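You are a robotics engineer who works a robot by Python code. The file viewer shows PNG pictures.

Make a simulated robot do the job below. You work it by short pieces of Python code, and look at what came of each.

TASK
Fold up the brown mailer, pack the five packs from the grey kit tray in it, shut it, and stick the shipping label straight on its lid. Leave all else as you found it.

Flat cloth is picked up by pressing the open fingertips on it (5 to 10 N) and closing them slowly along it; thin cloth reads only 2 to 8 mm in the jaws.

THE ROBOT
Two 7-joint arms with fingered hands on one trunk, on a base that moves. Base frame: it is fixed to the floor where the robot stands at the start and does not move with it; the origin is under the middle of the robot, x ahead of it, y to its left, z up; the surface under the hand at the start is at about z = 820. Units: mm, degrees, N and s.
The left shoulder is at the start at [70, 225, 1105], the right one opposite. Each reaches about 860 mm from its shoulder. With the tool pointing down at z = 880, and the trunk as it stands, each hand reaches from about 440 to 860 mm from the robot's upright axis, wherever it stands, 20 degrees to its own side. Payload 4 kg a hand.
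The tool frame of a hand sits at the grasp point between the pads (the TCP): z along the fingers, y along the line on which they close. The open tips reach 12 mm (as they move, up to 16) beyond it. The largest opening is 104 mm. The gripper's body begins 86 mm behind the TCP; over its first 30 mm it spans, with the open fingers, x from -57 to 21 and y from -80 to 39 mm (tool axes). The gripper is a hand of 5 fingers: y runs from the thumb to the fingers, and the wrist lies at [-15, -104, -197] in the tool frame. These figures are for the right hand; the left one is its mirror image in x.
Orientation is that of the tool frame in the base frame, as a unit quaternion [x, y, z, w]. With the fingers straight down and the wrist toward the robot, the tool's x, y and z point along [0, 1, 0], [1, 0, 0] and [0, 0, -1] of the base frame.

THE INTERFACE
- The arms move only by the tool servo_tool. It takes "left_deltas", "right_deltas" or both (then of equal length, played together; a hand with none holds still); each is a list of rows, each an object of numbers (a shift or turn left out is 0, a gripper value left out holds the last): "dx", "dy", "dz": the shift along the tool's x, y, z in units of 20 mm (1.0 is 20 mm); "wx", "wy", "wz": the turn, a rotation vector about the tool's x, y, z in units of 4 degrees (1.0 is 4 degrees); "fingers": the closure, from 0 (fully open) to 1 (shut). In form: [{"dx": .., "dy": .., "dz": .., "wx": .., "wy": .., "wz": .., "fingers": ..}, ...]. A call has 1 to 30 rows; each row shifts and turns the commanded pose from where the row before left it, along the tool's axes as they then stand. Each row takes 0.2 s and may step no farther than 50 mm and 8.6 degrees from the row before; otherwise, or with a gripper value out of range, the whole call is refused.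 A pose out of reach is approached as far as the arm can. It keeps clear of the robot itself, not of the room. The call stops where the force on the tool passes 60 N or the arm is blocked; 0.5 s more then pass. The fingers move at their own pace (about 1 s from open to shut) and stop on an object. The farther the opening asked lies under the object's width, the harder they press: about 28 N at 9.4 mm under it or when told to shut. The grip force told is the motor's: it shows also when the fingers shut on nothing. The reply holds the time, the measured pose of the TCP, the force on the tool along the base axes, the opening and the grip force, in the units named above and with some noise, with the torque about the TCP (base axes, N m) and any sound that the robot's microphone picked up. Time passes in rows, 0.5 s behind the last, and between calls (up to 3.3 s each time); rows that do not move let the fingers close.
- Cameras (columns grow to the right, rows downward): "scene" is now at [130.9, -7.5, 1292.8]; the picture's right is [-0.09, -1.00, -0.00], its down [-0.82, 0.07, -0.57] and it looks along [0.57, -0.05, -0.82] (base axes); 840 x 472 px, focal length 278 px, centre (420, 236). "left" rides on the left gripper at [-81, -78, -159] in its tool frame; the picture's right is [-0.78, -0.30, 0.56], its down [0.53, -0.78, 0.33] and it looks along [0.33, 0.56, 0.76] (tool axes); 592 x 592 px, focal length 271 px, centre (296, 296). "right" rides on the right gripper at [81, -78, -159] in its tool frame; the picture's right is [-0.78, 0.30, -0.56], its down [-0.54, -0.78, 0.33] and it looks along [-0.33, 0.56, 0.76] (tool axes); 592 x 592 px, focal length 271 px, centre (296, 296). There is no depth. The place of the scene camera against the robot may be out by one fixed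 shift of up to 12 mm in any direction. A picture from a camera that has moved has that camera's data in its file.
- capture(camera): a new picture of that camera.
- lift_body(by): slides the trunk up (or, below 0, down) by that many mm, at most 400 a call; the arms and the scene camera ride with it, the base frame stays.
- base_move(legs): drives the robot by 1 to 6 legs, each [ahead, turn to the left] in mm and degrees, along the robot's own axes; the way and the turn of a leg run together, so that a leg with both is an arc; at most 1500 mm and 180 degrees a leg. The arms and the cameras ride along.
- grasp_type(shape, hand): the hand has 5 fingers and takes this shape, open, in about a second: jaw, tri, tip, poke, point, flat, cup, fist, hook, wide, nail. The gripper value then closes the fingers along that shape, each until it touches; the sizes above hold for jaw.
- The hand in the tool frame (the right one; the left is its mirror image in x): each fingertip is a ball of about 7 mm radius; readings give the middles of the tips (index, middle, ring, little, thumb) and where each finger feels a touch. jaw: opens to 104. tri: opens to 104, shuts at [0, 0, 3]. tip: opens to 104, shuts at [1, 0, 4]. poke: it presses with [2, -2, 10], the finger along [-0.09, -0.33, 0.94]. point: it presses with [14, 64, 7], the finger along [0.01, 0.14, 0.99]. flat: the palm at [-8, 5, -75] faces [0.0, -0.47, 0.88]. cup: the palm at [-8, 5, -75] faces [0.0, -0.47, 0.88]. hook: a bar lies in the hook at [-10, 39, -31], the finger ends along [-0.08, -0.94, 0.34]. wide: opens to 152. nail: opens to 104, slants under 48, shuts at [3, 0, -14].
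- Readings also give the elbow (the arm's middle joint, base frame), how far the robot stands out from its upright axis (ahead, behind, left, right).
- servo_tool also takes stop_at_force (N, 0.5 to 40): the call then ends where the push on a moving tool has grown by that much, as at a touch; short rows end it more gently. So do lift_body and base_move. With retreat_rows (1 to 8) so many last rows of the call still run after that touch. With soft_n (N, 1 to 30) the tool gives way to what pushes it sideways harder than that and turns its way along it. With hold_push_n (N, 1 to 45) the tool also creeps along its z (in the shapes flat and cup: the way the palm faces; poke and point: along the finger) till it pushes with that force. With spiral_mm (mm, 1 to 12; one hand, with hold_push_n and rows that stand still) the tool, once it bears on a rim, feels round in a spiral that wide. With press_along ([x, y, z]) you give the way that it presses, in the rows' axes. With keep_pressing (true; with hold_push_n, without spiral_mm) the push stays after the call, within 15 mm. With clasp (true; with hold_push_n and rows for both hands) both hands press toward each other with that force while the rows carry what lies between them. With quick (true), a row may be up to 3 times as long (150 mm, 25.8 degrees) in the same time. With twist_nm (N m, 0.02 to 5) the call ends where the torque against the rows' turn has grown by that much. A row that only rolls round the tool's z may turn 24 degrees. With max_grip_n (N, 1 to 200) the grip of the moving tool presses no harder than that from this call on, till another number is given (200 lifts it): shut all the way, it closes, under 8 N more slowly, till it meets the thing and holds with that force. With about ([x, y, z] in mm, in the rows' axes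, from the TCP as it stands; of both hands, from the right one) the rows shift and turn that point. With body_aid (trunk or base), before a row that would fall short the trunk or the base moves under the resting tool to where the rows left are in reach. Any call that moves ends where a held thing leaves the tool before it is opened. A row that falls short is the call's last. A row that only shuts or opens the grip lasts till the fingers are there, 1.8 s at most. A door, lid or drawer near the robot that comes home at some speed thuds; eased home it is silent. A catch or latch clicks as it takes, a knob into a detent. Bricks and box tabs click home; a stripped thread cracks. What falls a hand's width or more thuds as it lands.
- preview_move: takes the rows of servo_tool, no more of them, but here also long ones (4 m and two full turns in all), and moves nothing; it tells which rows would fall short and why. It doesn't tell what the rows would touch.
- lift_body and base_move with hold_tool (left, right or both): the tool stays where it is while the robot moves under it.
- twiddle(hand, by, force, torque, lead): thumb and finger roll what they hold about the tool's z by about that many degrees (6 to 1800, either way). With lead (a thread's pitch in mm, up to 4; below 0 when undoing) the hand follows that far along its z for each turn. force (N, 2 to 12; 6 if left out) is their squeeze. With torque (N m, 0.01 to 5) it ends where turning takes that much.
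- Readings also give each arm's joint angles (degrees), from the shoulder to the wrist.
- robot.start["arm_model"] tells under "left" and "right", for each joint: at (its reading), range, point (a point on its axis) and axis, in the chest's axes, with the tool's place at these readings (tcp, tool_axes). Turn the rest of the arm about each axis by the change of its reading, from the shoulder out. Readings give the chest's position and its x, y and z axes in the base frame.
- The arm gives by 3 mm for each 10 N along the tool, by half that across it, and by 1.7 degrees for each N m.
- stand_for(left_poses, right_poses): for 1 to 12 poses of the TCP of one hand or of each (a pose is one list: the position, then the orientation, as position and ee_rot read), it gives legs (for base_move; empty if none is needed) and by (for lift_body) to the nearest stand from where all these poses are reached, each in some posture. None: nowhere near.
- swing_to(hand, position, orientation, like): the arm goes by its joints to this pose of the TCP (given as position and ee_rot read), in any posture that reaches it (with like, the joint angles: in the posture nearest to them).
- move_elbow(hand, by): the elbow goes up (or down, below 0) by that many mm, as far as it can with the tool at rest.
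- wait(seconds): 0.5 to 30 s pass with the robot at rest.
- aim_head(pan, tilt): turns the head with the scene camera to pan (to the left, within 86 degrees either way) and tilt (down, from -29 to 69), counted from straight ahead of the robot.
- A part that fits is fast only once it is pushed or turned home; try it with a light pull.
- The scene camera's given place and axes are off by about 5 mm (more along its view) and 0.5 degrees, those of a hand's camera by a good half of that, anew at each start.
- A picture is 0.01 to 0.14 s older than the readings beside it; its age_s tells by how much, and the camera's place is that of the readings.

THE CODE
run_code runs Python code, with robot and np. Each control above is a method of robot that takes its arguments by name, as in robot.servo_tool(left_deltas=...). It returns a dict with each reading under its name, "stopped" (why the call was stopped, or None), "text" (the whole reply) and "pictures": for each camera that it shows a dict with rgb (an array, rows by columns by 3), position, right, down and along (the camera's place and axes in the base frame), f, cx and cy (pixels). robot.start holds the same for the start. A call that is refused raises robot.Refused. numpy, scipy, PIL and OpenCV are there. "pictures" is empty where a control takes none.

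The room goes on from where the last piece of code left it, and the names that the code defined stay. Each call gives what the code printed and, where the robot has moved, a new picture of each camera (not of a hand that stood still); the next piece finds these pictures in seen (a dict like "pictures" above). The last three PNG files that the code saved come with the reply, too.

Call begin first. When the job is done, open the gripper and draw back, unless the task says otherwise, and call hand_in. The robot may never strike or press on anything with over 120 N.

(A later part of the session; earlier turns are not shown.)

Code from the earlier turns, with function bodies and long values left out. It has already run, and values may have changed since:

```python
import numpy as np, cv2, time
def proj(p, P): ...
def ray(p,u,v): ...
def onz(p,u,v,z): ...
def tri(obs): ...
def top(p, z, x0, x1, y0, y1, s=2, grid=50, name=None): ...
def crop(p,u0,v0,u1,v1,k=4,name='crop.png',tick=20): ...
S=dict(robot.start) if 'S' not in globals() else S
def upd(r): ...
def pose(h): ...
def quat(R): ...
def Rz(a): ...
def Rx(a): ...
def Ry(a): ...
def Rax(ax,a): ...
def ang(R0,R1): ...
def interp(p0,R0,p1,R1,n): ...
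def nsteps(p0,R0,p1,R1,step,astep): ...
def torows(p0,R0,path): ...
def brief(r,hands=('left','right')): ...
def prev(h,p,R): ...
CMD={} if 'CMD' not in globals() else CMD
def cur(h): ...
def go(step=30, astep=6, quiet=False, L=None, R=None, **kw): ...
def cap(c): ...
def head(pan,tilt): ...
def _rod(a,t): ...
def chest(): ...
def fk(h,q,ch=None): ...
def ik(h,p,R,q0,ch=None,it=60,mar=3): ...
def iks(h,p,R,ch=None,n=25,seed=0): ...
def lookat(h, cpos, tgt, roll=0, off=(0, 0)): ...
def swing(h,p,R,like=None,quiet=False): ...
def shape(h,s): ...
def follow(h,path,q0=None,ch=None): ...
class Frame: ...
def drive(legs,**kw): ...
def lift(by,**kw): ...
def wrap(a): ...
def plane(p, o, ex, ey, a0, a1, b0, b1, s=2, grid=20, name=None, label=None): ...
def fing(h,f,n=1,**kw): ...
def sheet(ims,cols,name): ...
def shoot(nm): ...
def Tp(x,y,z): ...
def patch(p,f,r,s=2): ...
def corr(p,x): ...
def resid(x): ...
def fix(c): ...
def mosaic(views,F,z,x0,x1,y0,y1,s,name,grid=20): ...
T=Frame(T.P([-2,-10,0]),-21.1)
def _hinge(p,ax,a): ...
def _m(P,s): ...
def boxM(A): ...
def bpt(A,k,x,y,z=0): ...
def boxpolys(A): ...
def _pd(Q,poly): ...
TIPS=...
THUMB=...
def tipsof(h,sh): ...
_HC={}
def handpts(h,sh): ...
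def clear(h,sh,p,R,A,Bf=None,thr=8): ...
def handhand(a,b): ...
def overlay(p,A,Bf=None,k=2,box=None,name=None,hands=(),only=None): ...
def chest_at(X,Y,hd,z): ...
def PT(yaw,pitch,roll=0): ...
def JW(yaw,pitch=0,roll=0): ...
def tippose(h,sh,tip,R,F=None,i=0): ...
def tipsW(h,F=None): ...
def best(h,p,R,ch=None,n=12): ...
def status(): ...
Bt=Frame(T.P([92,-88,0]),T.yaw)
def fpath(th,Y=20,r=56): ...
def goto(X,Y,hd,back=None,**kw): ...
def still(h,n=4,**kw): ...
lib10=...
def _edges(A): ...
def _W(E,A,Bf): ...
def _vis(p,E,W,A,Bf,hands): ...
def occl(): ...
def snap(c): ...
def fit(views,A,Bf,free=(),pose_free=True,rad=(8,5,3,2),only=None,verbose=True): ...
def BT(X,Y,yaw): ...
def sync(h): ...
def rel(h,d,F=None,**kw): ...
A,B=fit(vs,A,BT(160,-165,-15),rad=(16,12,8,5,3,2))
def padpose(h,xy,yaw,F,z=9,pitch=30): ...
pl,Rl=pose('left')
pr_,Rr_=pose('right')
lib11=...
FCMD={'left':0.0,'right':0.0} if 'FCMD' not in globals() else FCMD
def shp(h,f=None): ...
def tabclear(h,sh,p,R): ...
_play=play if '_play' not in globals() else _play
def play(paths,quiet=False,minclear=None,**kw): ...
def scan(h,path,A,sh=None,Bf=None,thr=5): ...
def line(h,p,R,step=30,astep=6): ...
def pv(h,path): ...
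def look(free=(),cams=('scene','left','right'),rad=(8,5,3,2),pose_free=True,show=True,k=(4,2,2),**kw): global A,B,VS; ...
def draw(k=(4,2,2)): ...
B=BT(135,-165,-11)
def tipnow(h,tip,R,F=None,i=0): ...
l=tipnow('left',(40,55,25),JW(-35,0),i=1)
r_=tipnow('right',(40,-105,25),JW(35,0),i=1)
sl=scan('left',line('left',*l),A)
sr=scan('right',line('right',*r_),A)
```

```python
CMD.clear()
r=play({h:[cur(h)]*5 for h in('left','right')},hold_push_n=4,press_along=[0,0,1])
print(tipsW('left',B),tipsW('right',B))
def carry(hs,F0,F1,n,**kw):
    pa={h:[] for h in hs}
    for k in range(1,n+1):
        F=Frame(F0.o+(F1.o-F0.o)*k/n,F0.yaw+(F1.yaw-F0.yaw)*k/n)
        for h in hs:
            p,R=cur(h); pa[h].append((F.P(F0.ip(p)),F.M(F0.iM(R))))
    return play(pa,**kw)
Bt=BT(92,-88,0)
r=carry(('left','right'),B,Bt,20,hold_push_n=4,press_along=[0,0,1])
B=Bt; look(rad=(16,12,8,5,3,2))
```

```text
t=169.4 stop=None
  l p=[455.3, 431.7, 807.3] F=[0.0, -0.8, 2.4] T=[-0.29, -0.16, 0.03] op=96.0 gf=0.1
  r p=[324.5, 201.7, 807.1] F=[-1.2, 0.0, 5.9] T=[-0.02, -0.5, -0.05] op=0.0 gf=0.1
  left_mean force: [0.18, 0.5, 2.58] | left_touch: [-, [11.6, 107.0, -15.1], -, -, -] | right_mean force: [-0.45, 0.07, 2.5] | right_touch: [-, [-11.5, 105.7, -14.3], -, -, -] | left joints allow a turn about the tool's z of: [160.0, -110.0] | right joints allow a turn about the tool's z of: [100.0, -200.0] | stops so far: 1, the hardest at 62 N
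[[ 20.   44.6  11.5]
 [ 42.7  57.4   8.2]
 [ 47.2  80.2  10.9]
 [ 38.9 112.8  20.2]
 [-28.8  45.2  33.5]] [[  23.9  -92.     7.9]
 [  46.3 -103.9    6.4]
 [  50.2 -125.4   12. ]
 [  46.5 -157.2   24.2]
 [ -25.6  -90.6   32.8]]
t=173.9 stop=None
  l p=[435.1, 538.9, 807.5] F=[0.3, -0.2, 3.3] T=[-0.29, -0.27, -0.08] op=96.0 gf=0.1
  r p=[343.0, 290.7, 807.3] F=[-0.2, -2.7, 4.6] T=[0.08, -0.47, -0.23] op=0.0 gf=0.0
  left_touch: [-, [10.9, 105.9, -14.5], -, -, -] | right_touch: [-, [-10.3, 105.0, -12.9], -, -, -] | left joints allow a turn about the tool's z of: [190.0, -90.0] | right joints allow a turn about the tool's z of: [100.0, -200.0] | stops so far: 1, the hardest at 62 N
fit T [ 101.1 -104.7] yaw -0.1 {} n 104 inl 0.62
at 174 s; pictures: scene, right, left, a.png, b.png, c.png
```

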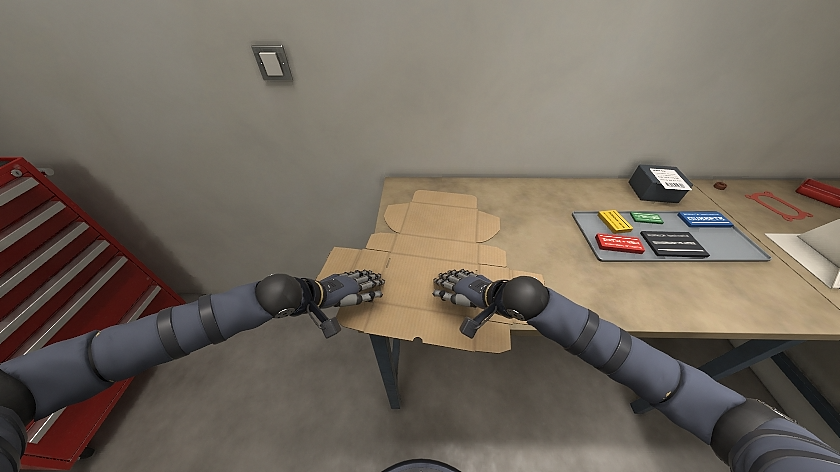

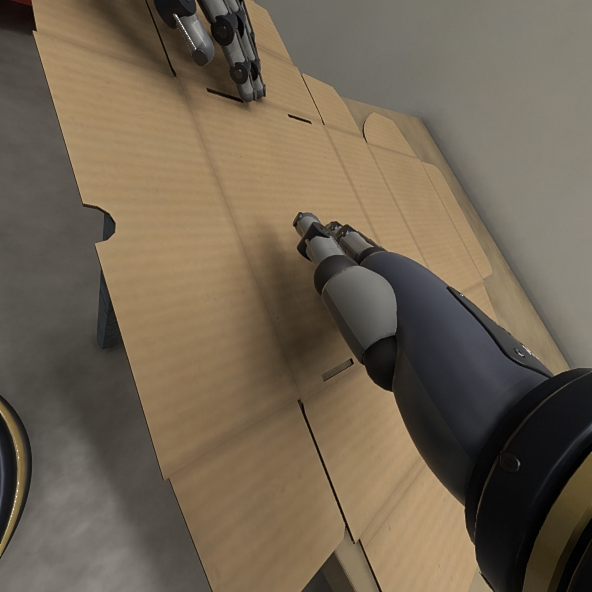

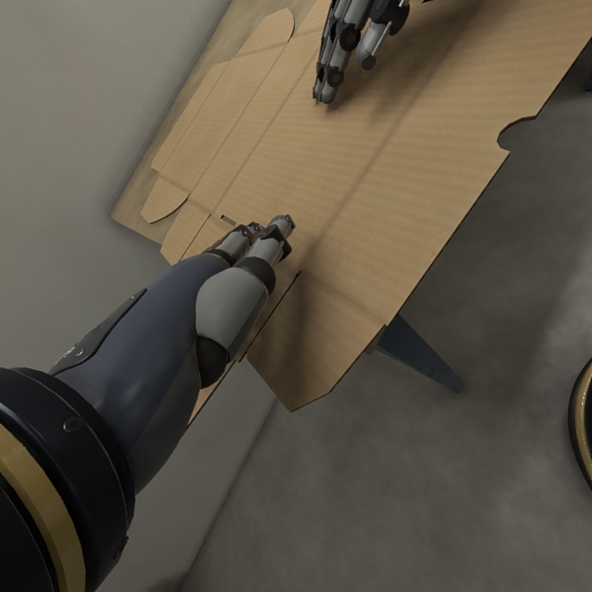

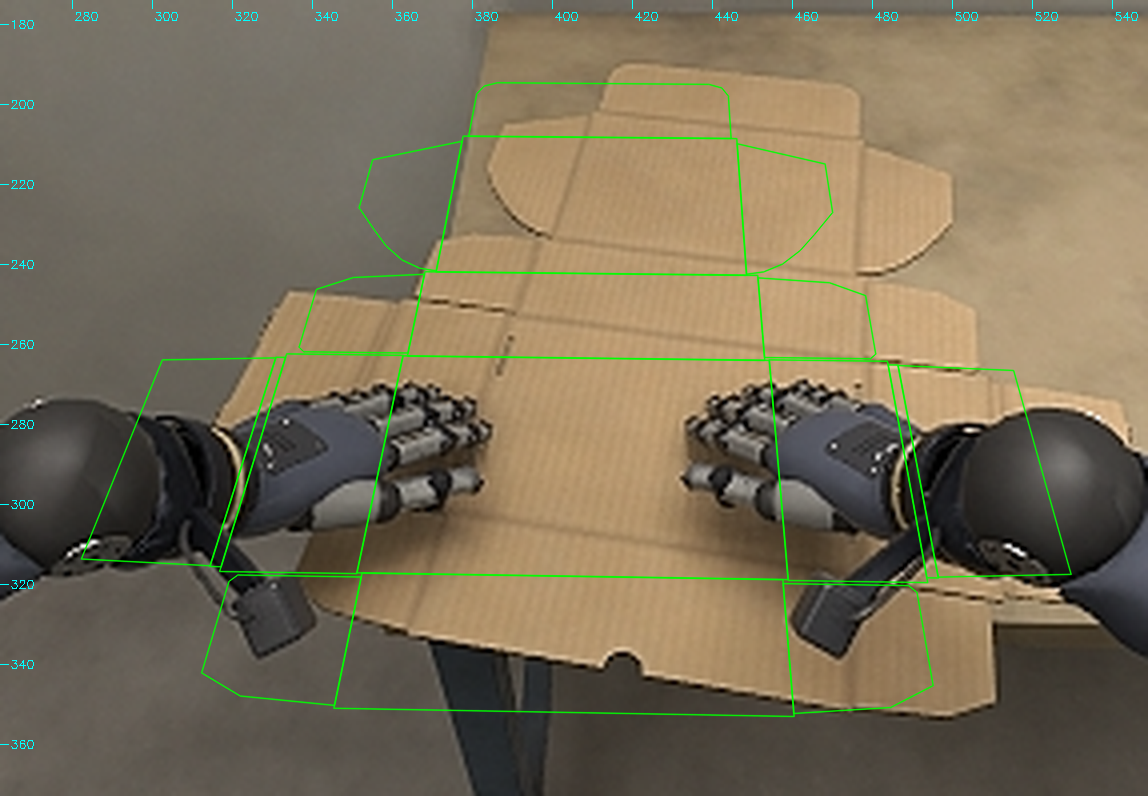

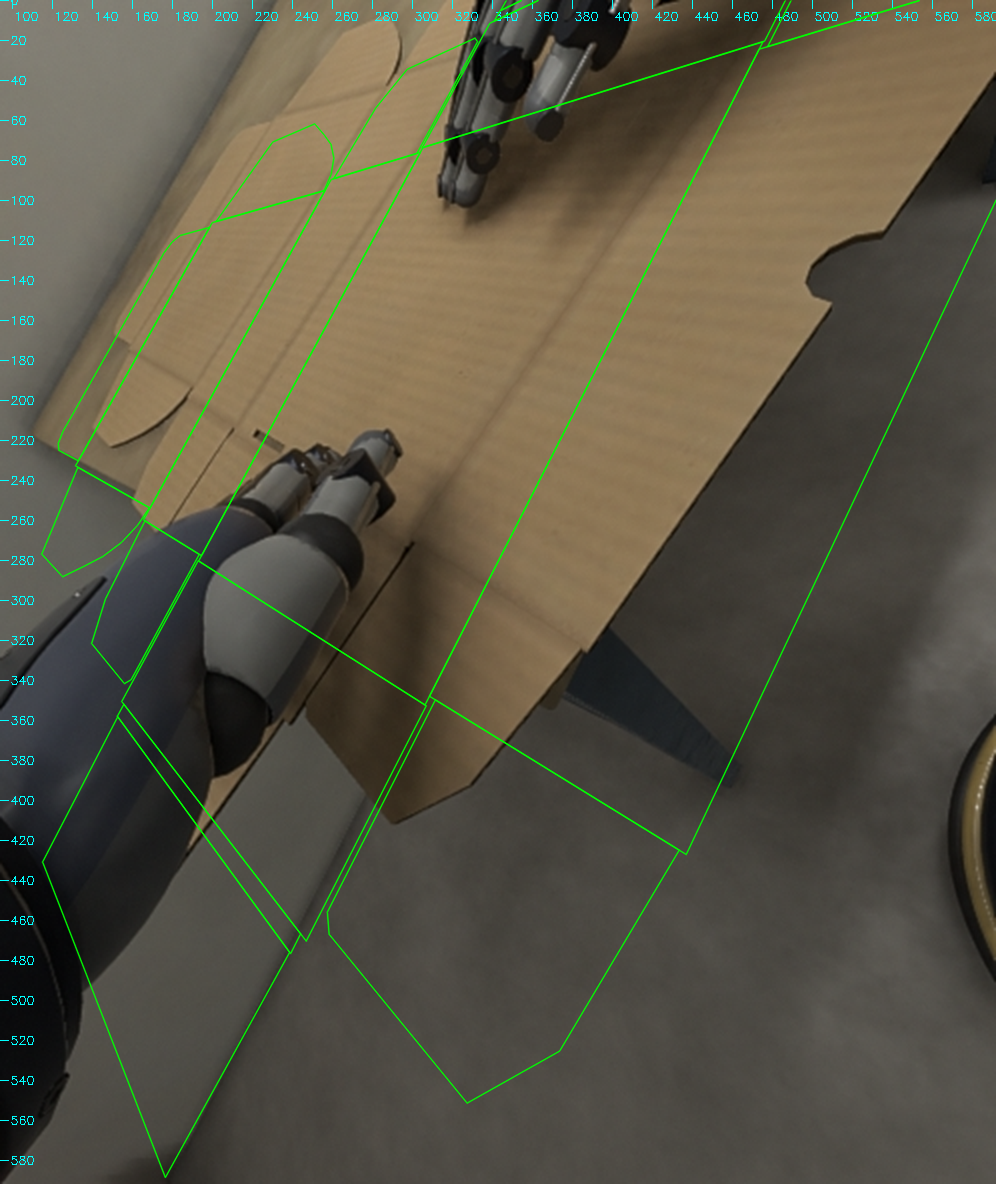

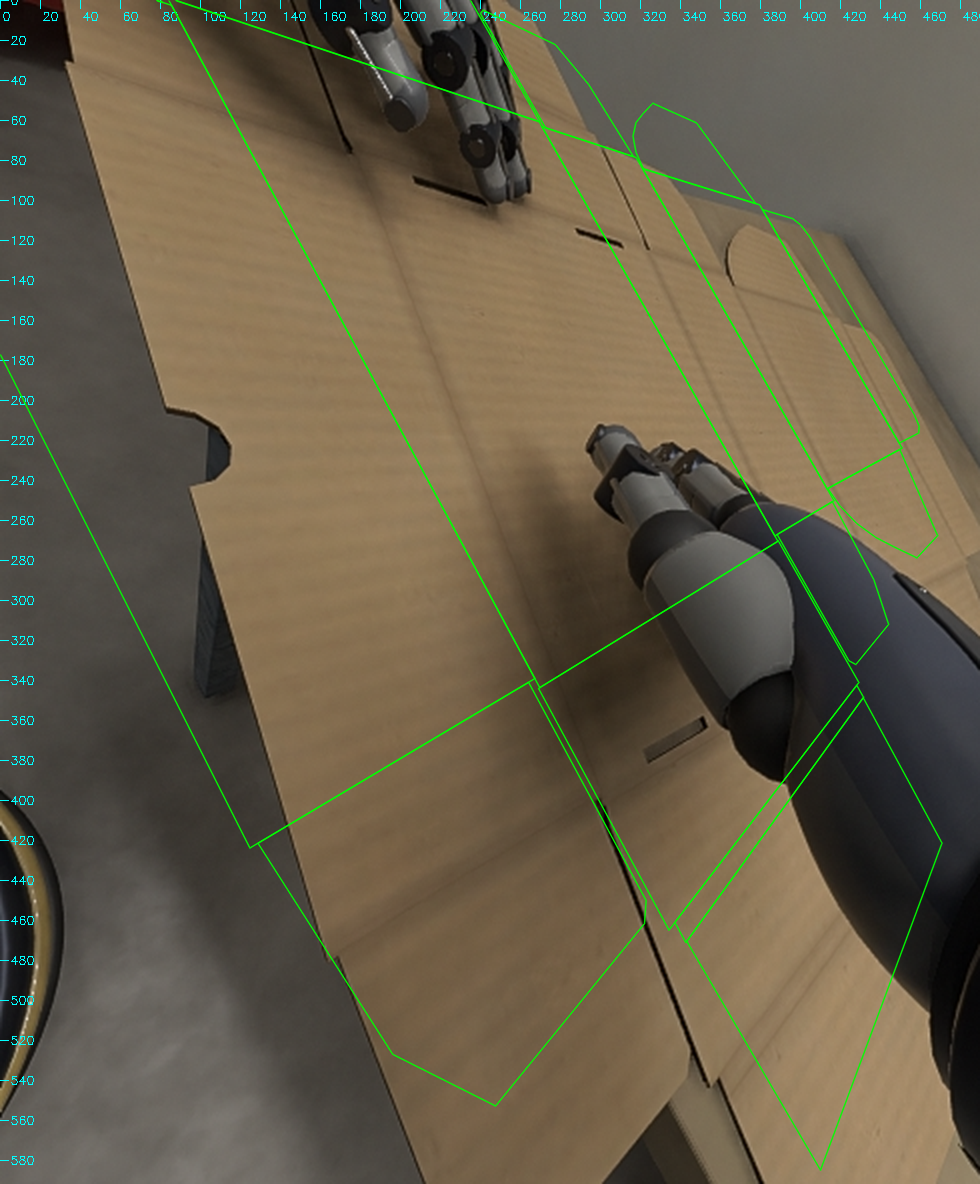

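```python
CMD.clear()
go(L=(pose('left')[0]+[0,0,70],None),R=(pose('right')[0]+[0,0,70],None))
B=BT(122,-163,-8); look(rad=(16,12,8,5,3,2),show=False); overlay(VS[0],A,k=4,name='a.png')
def fpath(th,Y=-55,r=58,off=8):
    t=np.radians(th); return np.array([-79.5-r*np.cos(t)-off*np.sin(t),Y,r*np.sin(t)-off*np.cos(t)+0.8])
def fpose(th): return tippose('right','point',fpath(th),PT(40,np.interp(th,[0,130],[0,30])))
ths=list(range(-20,131,10)); path=[fpose(t) for t in ths]
print(scan('right',path,[dict(f=max(0,t)) for t in ths],'point',thr=10))
for t in(-20,50,130): print(best('right',*fpose(t)))
hold=(B.P([15,10,12]),B.M(JW(-75)))
print(best('left',*hold),clear('left',0.0,*hold,dict(f=130),thr=20),[handhand(('left',0.0,*hold),('right','point',*p)) for p in path[-3:]])
```

```text
t=175.0 stop=None
  l p=[435.7, 539.3, 877.6] F=[-0.4, -0.6, 0.3] T=[0.02, 0.0, 0.02] op=96.0 gf=0.1
  r p=[345.6, 290.7, 875.1] F=[0.0, 0.5, -0.5] T=[0.02, -0.02, -0.02] op=0.0 gf=0.0
  left joints allow a turn about the tool's z of: [200.0, -130.0] | right joints allow a turn about the tool's z of: [60.0, -200.0] | stops so far: 1, the hardest at 62 N
fit T [ 121.  -159.4] yaw -9.2 {} n 483 inl 0.93
{'f': ('index2', -8, 4), 'efr': ('little1', 10, 9)}
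(27, [6, 38, -75, 88, -116, -57, 145], 'el', [-318, -563, 117])
(29, [-29, 22, -20, 115, -14, 7, 21], 'el', [-486, -492, 105])
(21, [-16, 15, -12, 123, 29, -36, -18], 'el', [-423, -457, 73])
(37, [52, 14, -56, 69, 74, -68, -48], 'el', [-103, 144, 197]) [('floor', 'middleT', -1), ('f', 'thumb1', 16), ('b', 'ringT', 17), ('table', 'middleT', 1)] [(73, 'index1', 'indexT'), (64, 'index1', 'indexT'), (55, 'index1', 'indexT')]
at 175 s; pictures: scene, right, left, a.png
```

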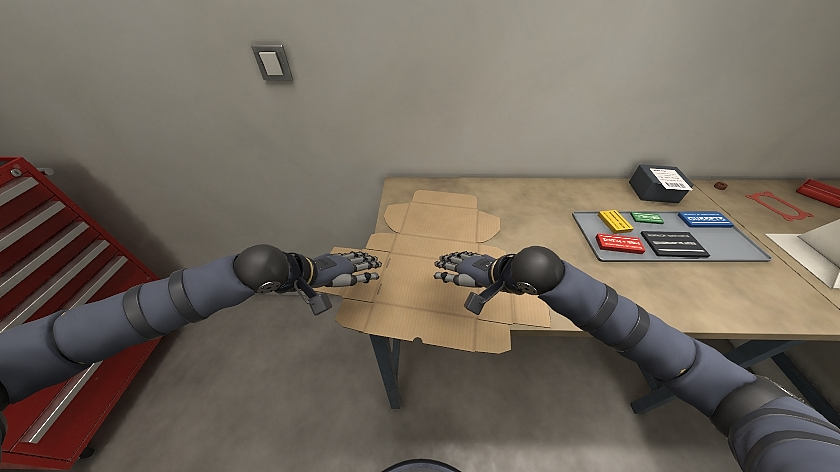

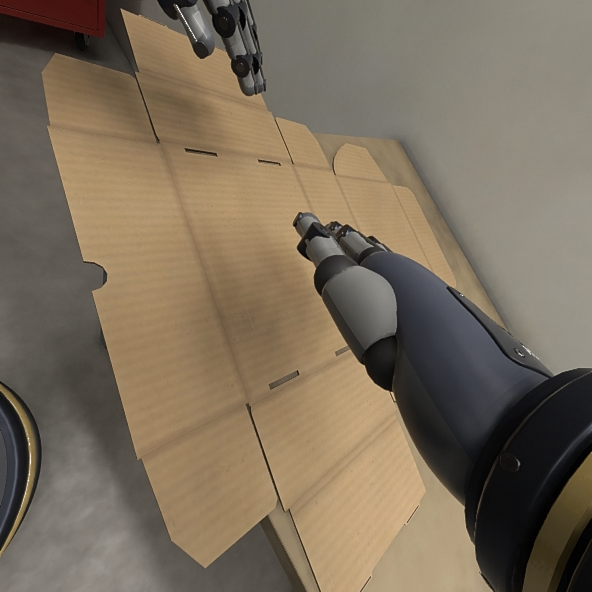

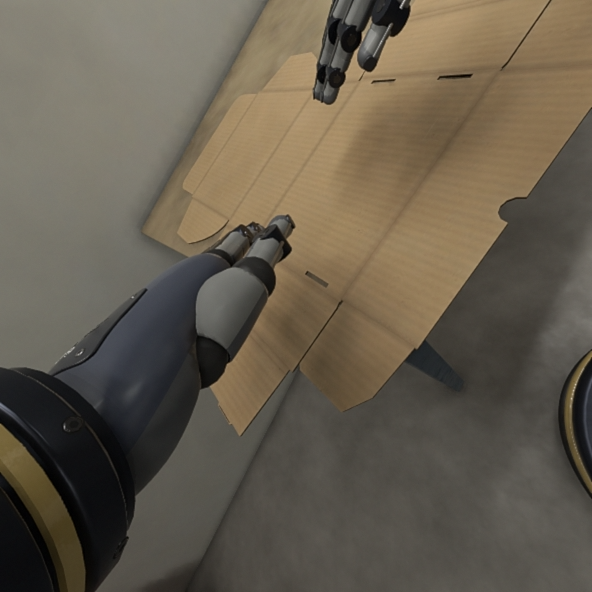

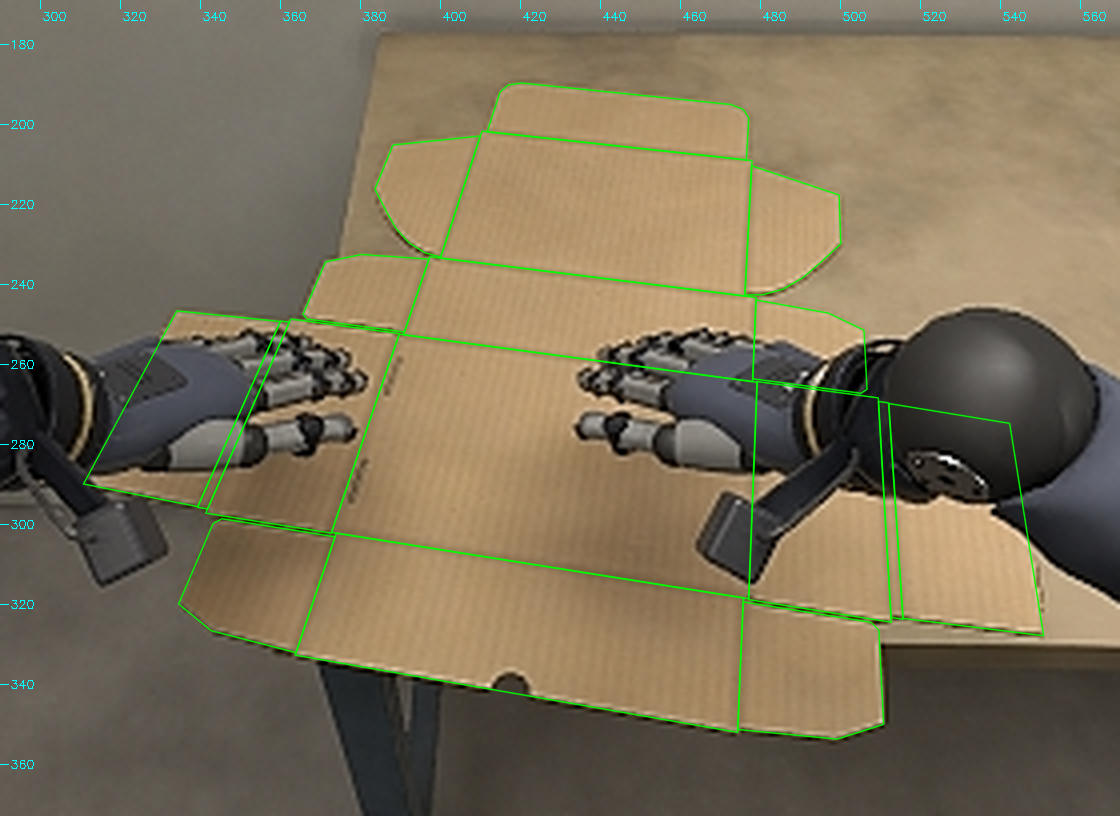

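```python
def safe(h,p,R=None,f=None,thr=4,step=25,astep=6,ok=(),A_=None,**kw):
    pa=line(h,p,R,step,astep)
    if f is not None: pa=[(a,b,f) for a,b in pa]
    w=scan(h,pa,A if A_ is None else A_,thr=thr); w={k:v for k,v in w.items() if k not in ok}
    o='left' if h=='right' else 'right'
    hh=min(handhand((h,shp(h,f),it[0],it[1]),(o,shp(o),*pose(o))) for it in pa)
    if w or hh[0]<8: raise RuntimeError('not safe %s %s %s'%(h,w,hh))
    if not pv(h,pa): raise RuntimeError('out of reach')
    return play({h:pa},**kw)
def brief(r,hands=('left','right')):
    s='t=%.1f'%r['t']+(' STOP '+r['stopped'][:90] if r['stopped'] else '')
    for h in hands:
        s+='\n  %s T=%s F=%s op=%s gf=%s'%(h[0],T.ip(r[h+'_position']),T.iv(r.get(h+'_mean force',r[h+'_wrist_force'])),r[h+'_opening'],r[h+'_finger_force'])
    keys=('t:','left_position','left_ee','left_wrist_force:','left_ft','left_open','left_finger_force','left_shape','left_fingertips','left_joint','left_elbow','right_position','right_ee','right_wrist_force:','right_ft','right_open','right_finger_force','right_shape','right_fingertips','right_joint','right_elbow','trunk travel','robot x','stands out','chest ','head pan','left joints allow','right joints allow','stops so far','stopped in','left_mean','right_mean')
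    extra=[l for l in r['text'].split('\n') if not l.startswith(keys)]
    if extra: s+='\n  '+' | '.join(extra)
    print(s)
ps,Rs=fpose(-20)
safe('right',ps+B.R@[-60,-50,170],Rs); shape('right','point')
safe('left',pose('left')[0]+[0,0,40]); shape('left','jaw')
safe('left',hold[0]+[0,0,20],hold[1],f=0.0); sync('left')
go(L=(hold[0]+[0,0,-4],hold[1]),step=2,stop_at_force=3)
still('left',6,hold_push_n=10,keep_pressing=True); print(tipsW('left',B))
safe('right',ps+B.R@[-60,-50,0],Rs); sync('right'); safe('right',ps,Rs); sync('right'); print(tipsW('right',B)[0],fpath(-20),S['right_fingertips'][0]); status()
```

```text
preview right OK
t=177.7
  r T=[-101.4 -257.7   87.1] F=[0.  0.5 0.8] op=0.0 gf=0.0
right point None [[13.9, 66.4, -2.4], [-9.9, -7.4, -55.8], [-25.1, -10.3, -58.6], [-36.8, -10.0, -61.8], [17.1, 33.6, -28.4]]
preview left OK
t=179.4
  l T=[44.  22.9 94.8] F=[ 0.7 -0.1 -0.2] op=96.0 gf=0.1
left jaw None [[-6.3, 60.4, 1.7], [11.5, 64.3, 4.0], [28.3, 65.5, -1.4], [44.0, 56.8, -18.8], [-8.7, -52.0, 3.9]]
preview left OK
t=182.8
  l T=[ 137.9 -152.    27.5] F=[0.6 0.  0.6] op=101.8 gf=0.0
t=185.9 STOP stopped in row 10 (left hand): the force on the tool changed by as much as was asked; the 
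  l T=[ 137.9 -151.3   12.4] F=[0.4 0.5 1.4] op=102.0 gf=0.1
  left_touch: [-, [9.2, 62.0, 11.9], -, -, -]
t=187.4
  l T=[ 139.5 -153.2   11.7] F=[-0.6  1.2  7.5] op=96.5 gf=0.0
  left_still pressing with: 10 | left_touch: [-, [8.1, 61.0, 11.0], -, -, [-0.1, -59.5, 8.1]]
[[ 26.8 -49.3  10. ]
 [ 43.4 -44.7  10.1]
 [ 59.3 -41.9  13.6]
 [ 72.9 -34.2  32.4]
 [  1.9  66.3   9.2]]
preview right OK
t=189.3
  r T=[-106.  -259.9  -80.5] F=[ 0.5 -0.1 -0.9] op=0.0 gf=0.0
  left_still pressing with: 10 | left_touch: [-, [8.1, 61.9, 11.5], -, -, [-1.1, -55.8, 9.4]]
Traceback (most recent call last):
  File "code34", line 25, in <module>
    safe('right',ps+B.R@[-60,-50,0],Rs); sync('right'); safe('right',ps,Rs); sync('right'); print(tipsW('right',B)[0],fpath(-20),S['right_fingertips'][0]); status()
                                                        ~~~~^^^^^^^^^^^^^^^
  File "code34", line 8, in safe
    if w or hh[0]<8: raise RuntimeError('not safe %s %s %s'%(h,w,hh))
                     ^^^^^^^^^^^^^^^^^^^^^^^^^^^^^^^^^^^^^^^^^^^^^^^^
RuntimeError: not safe right {'f': ('index1', 1, 3)} (146, 'indexT', 'indexT')
at 191 s; pictures: scene, right, left
```

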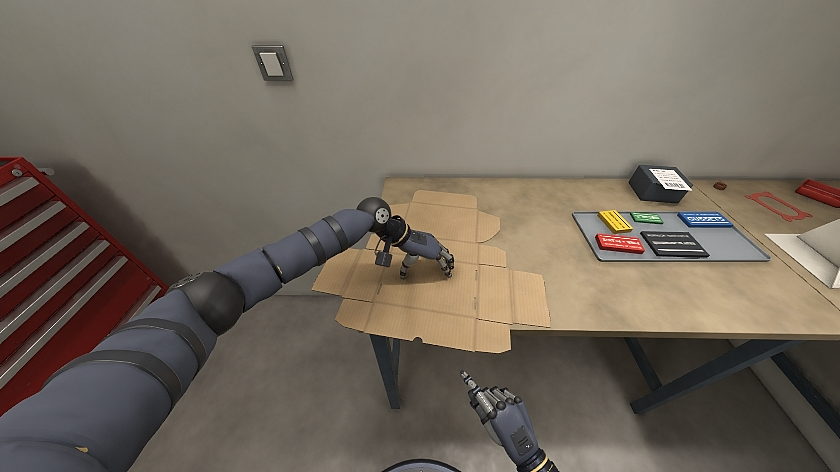

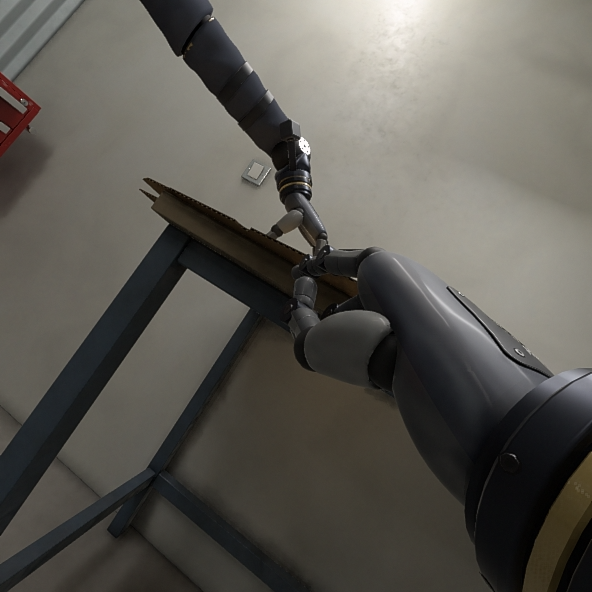

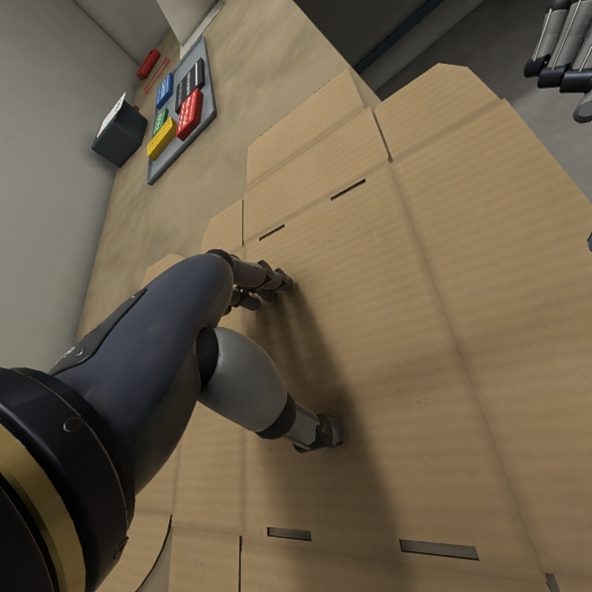

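```python
safe('right',ps,Rs,ok=('f',)); sync('right'); print(tipsW('right',B)[0],fpath(-20),S['right_fingertips'][0])
for a,b in((-20,20),(20,60),(60,100)):
    r=play({'right':[fpose(t) for t in np.arange(a+5,b+1,5)]},quiet=True)
    if r['stopped']: break
    still('right',4); print(tipsW('right',B)[0],fpath(b))
A['f']=100; look(free=['f'],cams=('scene','left'))
```

```text
preview right OK
t=193.9
  r T=[ -34.6 -219.8  -85.8] F=[ 0.2  0.3 -0.6] op=0.0 gf=0.0
  left_still pressing with: 10 | left_touch: [-, [8.0, 61.4, 11.2], -, -, [-3.0, -58.9, 8.9]]
[-130.7  -55.   -30. ] [-131.3  -55.   -26.6] [13.8, 63.0, 0.1]
t=197.5
  r T=[ -45.5 -219.6  -44. ] F=[-0.2 -1.  -3.1] op=96.0 gf=0.0
  left_still pressing with: 10 | left_touch: [-, [7.1, 61.5, 11.7], -, -, [-4.5, -61.2, 8.6]] | right_touch: [[11.7, 66.0, -26.4], -, -, -, -]
[-138.   -54.1    9.4] [-136.7  -55.    13.1]
t=200.9
  r T=[ -33.4 -228.2   -2. ] F=[-4.  -0.5 -3.9] op=96.0 gf=0.0
  left_still pressing with: 10 | left_touch: [-, [7.2, 62.2, 10.8], -, -, [-4.5, -62.7, 8.0]] | right_touch: [[10.0, 70.2, -2.7], -, -, -, -]
[-117.8  -55.9   45.4] [-115.4  -55.    47. ]
t=204.3
  r T=[  -1.6 -237.8   18.1] F=[-3.6  0.9 -1.6] op=96.2 gf=0.1
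  left_still pressing with: 10 | left_touch: [-, [7.6, 62.5, 11.7], -, -, [-5.1, -58.7, 9.1]] | right_touch: [[11.1, 69.8, 5.7], -, -, -, -]
[-80.6 -54.8  58.8] [-77.3 -55.   59.3]
fit T [ 127.  -159.4] yaw -6.6 {'f': (90.7, 53)} n 316 inl 0.85
at 204 s; pictures: scene, right, a.png, b.png
```

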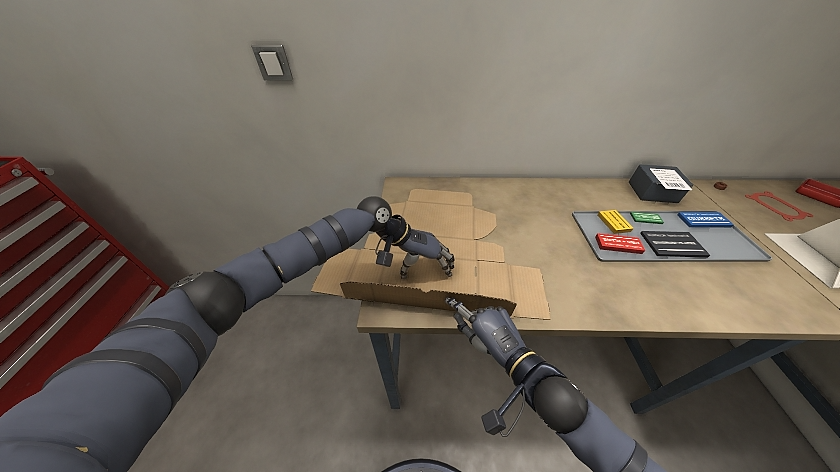

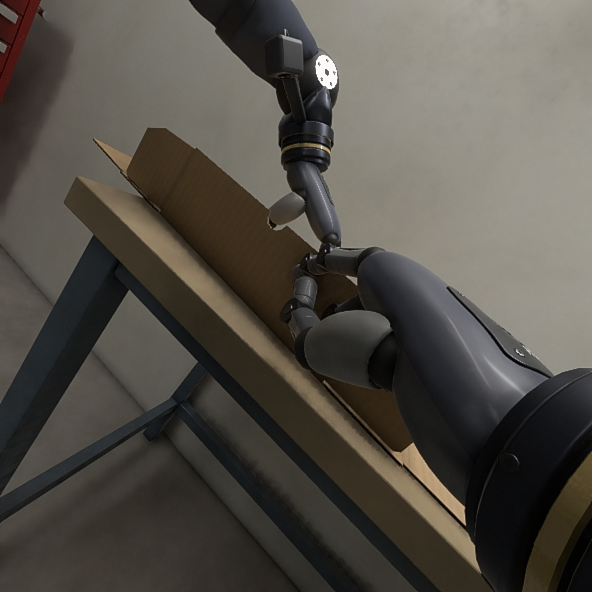

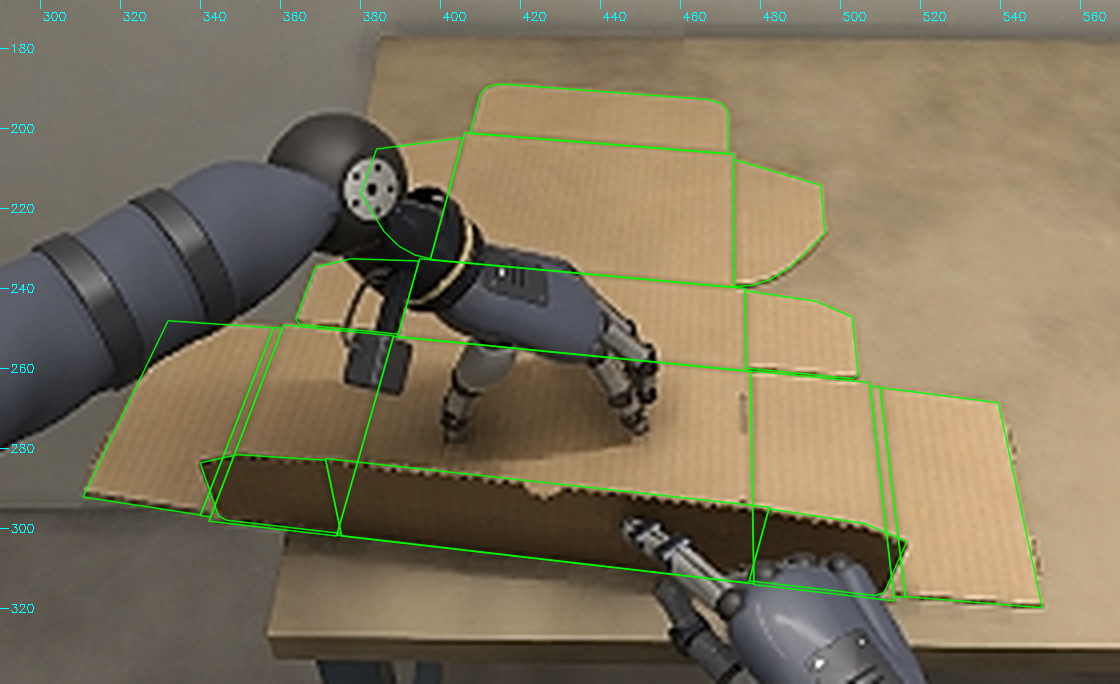

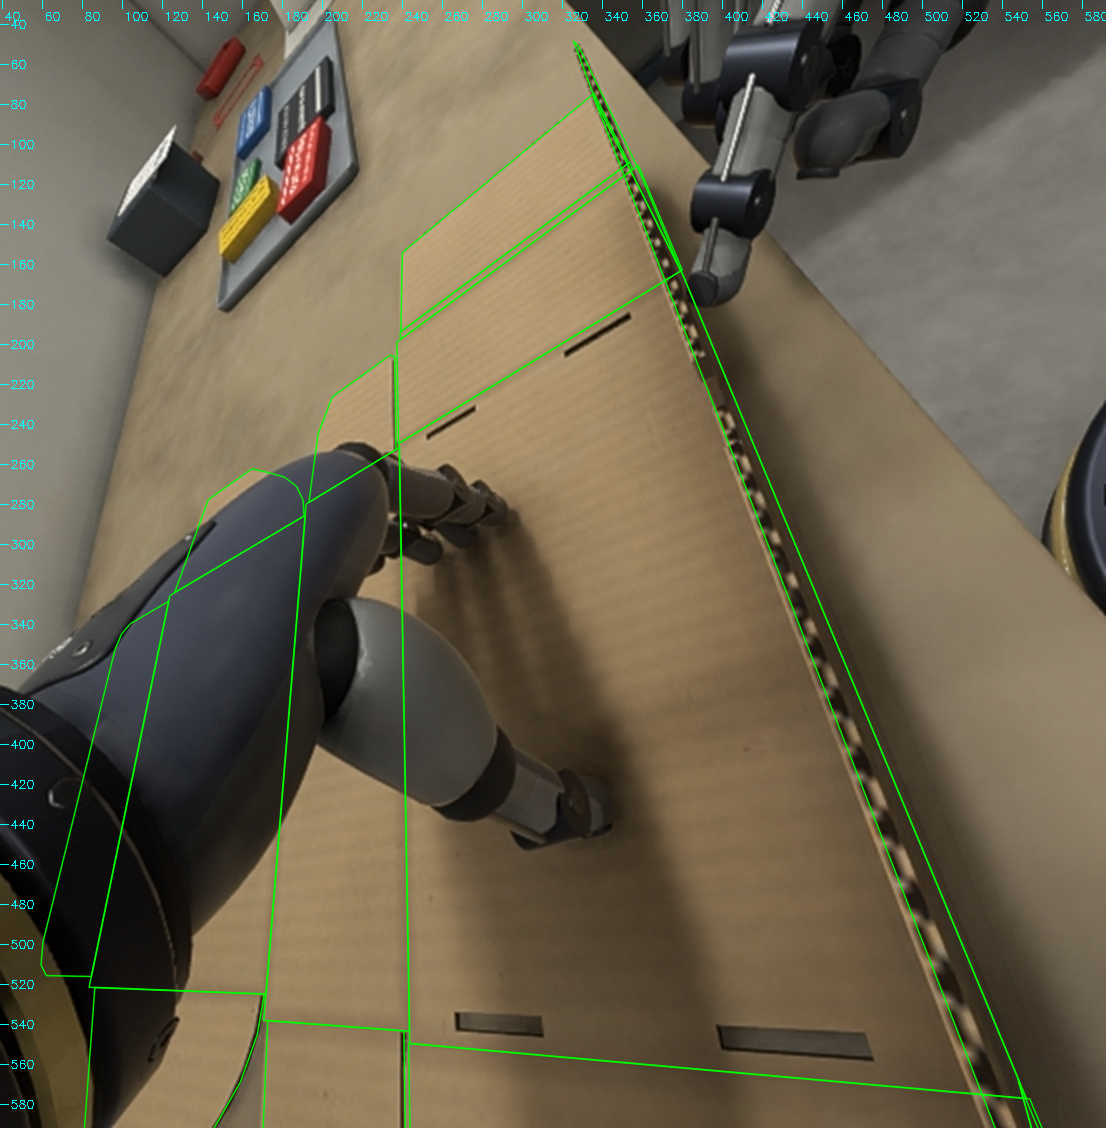

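```python
still('left',4,hold_push_n=18,keep_pressing=True)
play({'right':[fpose(t) for t in np.arange(85,29,-5)]}); still('right',3)
A['f']=65; look(free=['f'],cams=('scene','left'),rad=(25,16,10,5,3,2),pose_free=False)
```

```text
t=207.7
  l T=[ 140.6 -152.5   11.8] F=[ 0.4  1.1 15.7] op=90.7 gf=0.1
  left_still pressing with: 18 | left_touch: [-, [9.1, 61.4, 11.6], -, -, [-4.4, -62.3, 7.6]] | right_touch: [[11.2, 69.6, 4.0], -, -, -, -]
t=211.1
  r T=[ -35.6 -230.4  -31.1] F=[ 0.2  0.3 -0.9] op=96.2 gf=0.0
  left_still pressing with: 18 | left_touch: [-, [7.8, 61.9, 11.8], -, -, [-3.9, -62.5, 8.4]]
t=211.8
  r T=[ -35.7 -230.2  -31. ] F=[-0.2 -0.4 -0.1] op=96.2 gf=0.0
  left_still pressing with: 18 | left_touch: [-, [8.3, 62.2, 12.9], -, -, [-4.4, -63.2, 7.6]]
fit T [ 130.9 -158. ] yaw -6.7 {'f': (61.9, 72)} n 371 inl 0.78
at 212 s; pictures: scene, right, a.png, b.png
```

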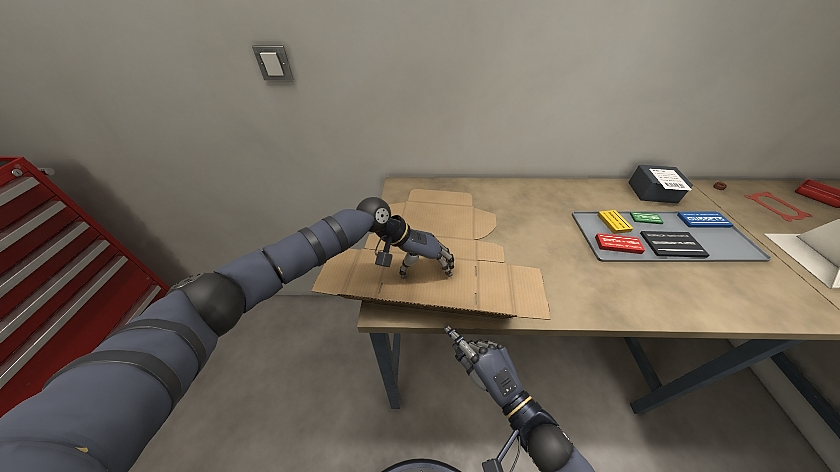

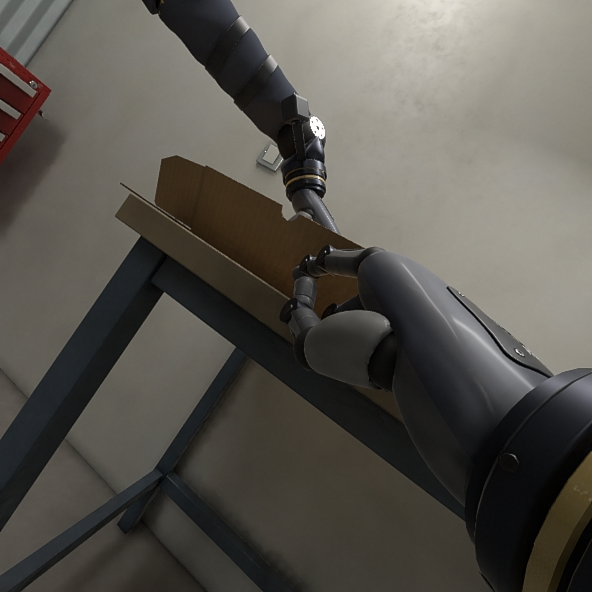

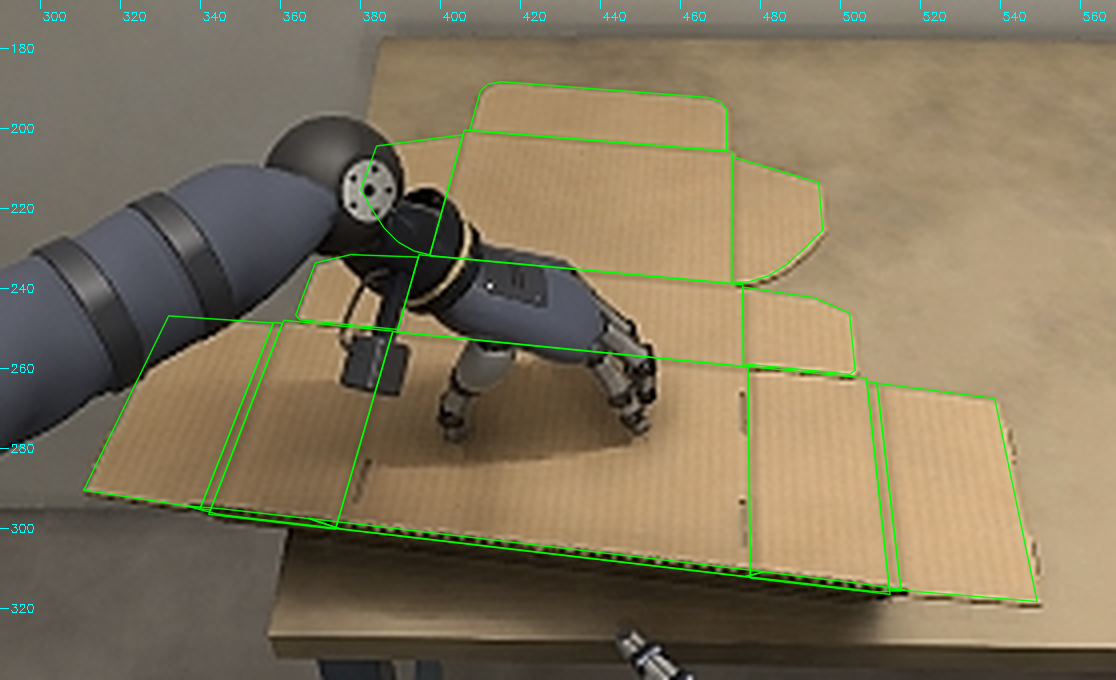

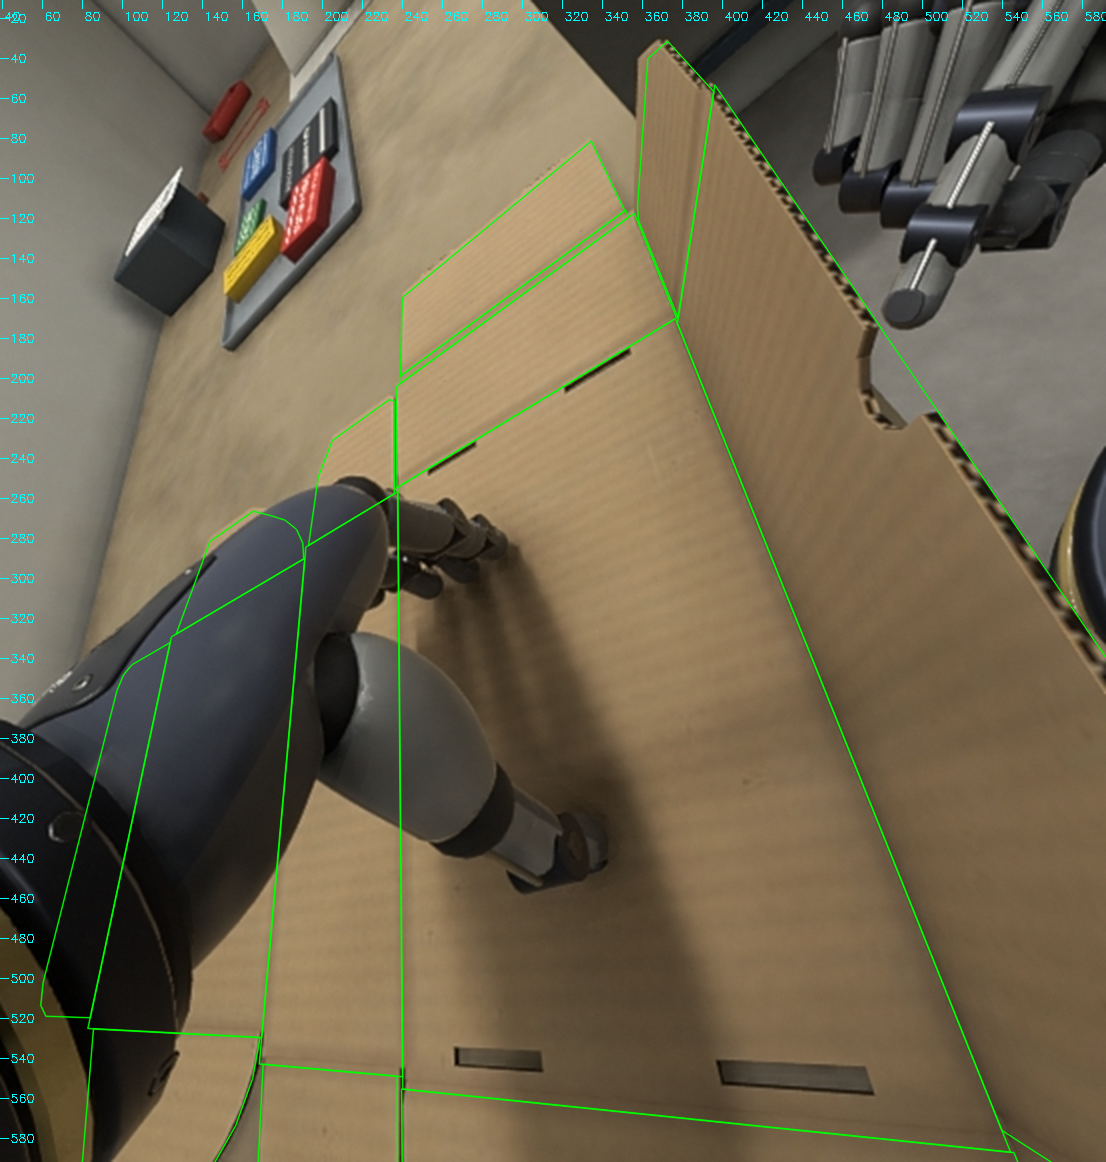

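```python
lib10=lib10.replace("(x-x0)[:3]*(0.02 if pose_free else 50)","(x-x0)[:3]*(0.02 if pose_free else 0)+(x-xs)[:3]*(0 if pose_free else 300)").replace("z=Bf.o[2]\n","z=Bf.o[2]; xs=x.copy()\n").replace("sol=least_squares(res,x,loss='cauchy',f_scale=max(0.6,rd/4)); x=sol.x","sol=least_squares(res,x,loss='cauchy',f_scale=max(0.6,rd/4)); x=sol.x\n        if not pose_free: x[:3]=xs[:3]").replace("def res(x):\n","def res(x):\n            if not pose_free: x=np.r_[xs[:3],x[3:]]\n")
open('lib10.py','w').write(lib10); exec(lib10)
look(free=['f'],cams=('scene','left','right'),show=False)
play({'right':[fpose(t) for t in np.arange(45,131,5)]}); still('right',4); print(tipsW('right',B)[0],fpath(130))
A['f']=124; look(free=['f'],cams=('scene','left'),rad=(12,8,5,3,2))
```

```text
fit T [ 129.2 -161. ] yaw -6.8 {'f': (62.0, 86)} n 508 inl 0.8
t=220.0
  r T=[  33.7 -250.9   17. ] F=[-4.6  1.2  1. ] op=0.0 gf=0.0
  left_still pressing with: 18 | left_touch: [-, [8.3, 61.5, 12.1], -, -, [-4.8, -61.8, 8.1]] | right_touch: [[10.2, 70.1, 3.7], -, -, -, -]
t=221.3
  r T=[  34.1 -251.    17.4] F=[-3.5  0.7  1.6] op=0.0 gf=0.0
  left_still pressing with: 18 | left_touch: [-, [8.1, 61.5, 11.1], -, -, [-5.2, -61.8, 7.9]] | right_touch: [[10.9, 68.8, 5.2], -, -, -, -]
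[-52.8 -55.5  51.5] [-48.3 -55.   50.4]
fit T [ 128.7 -160. ] yaw -6.7 {'f': (127.9, 82)} n 288 inl 0.91
at 221 s; pictures: scene, right, a.png, b.png
```

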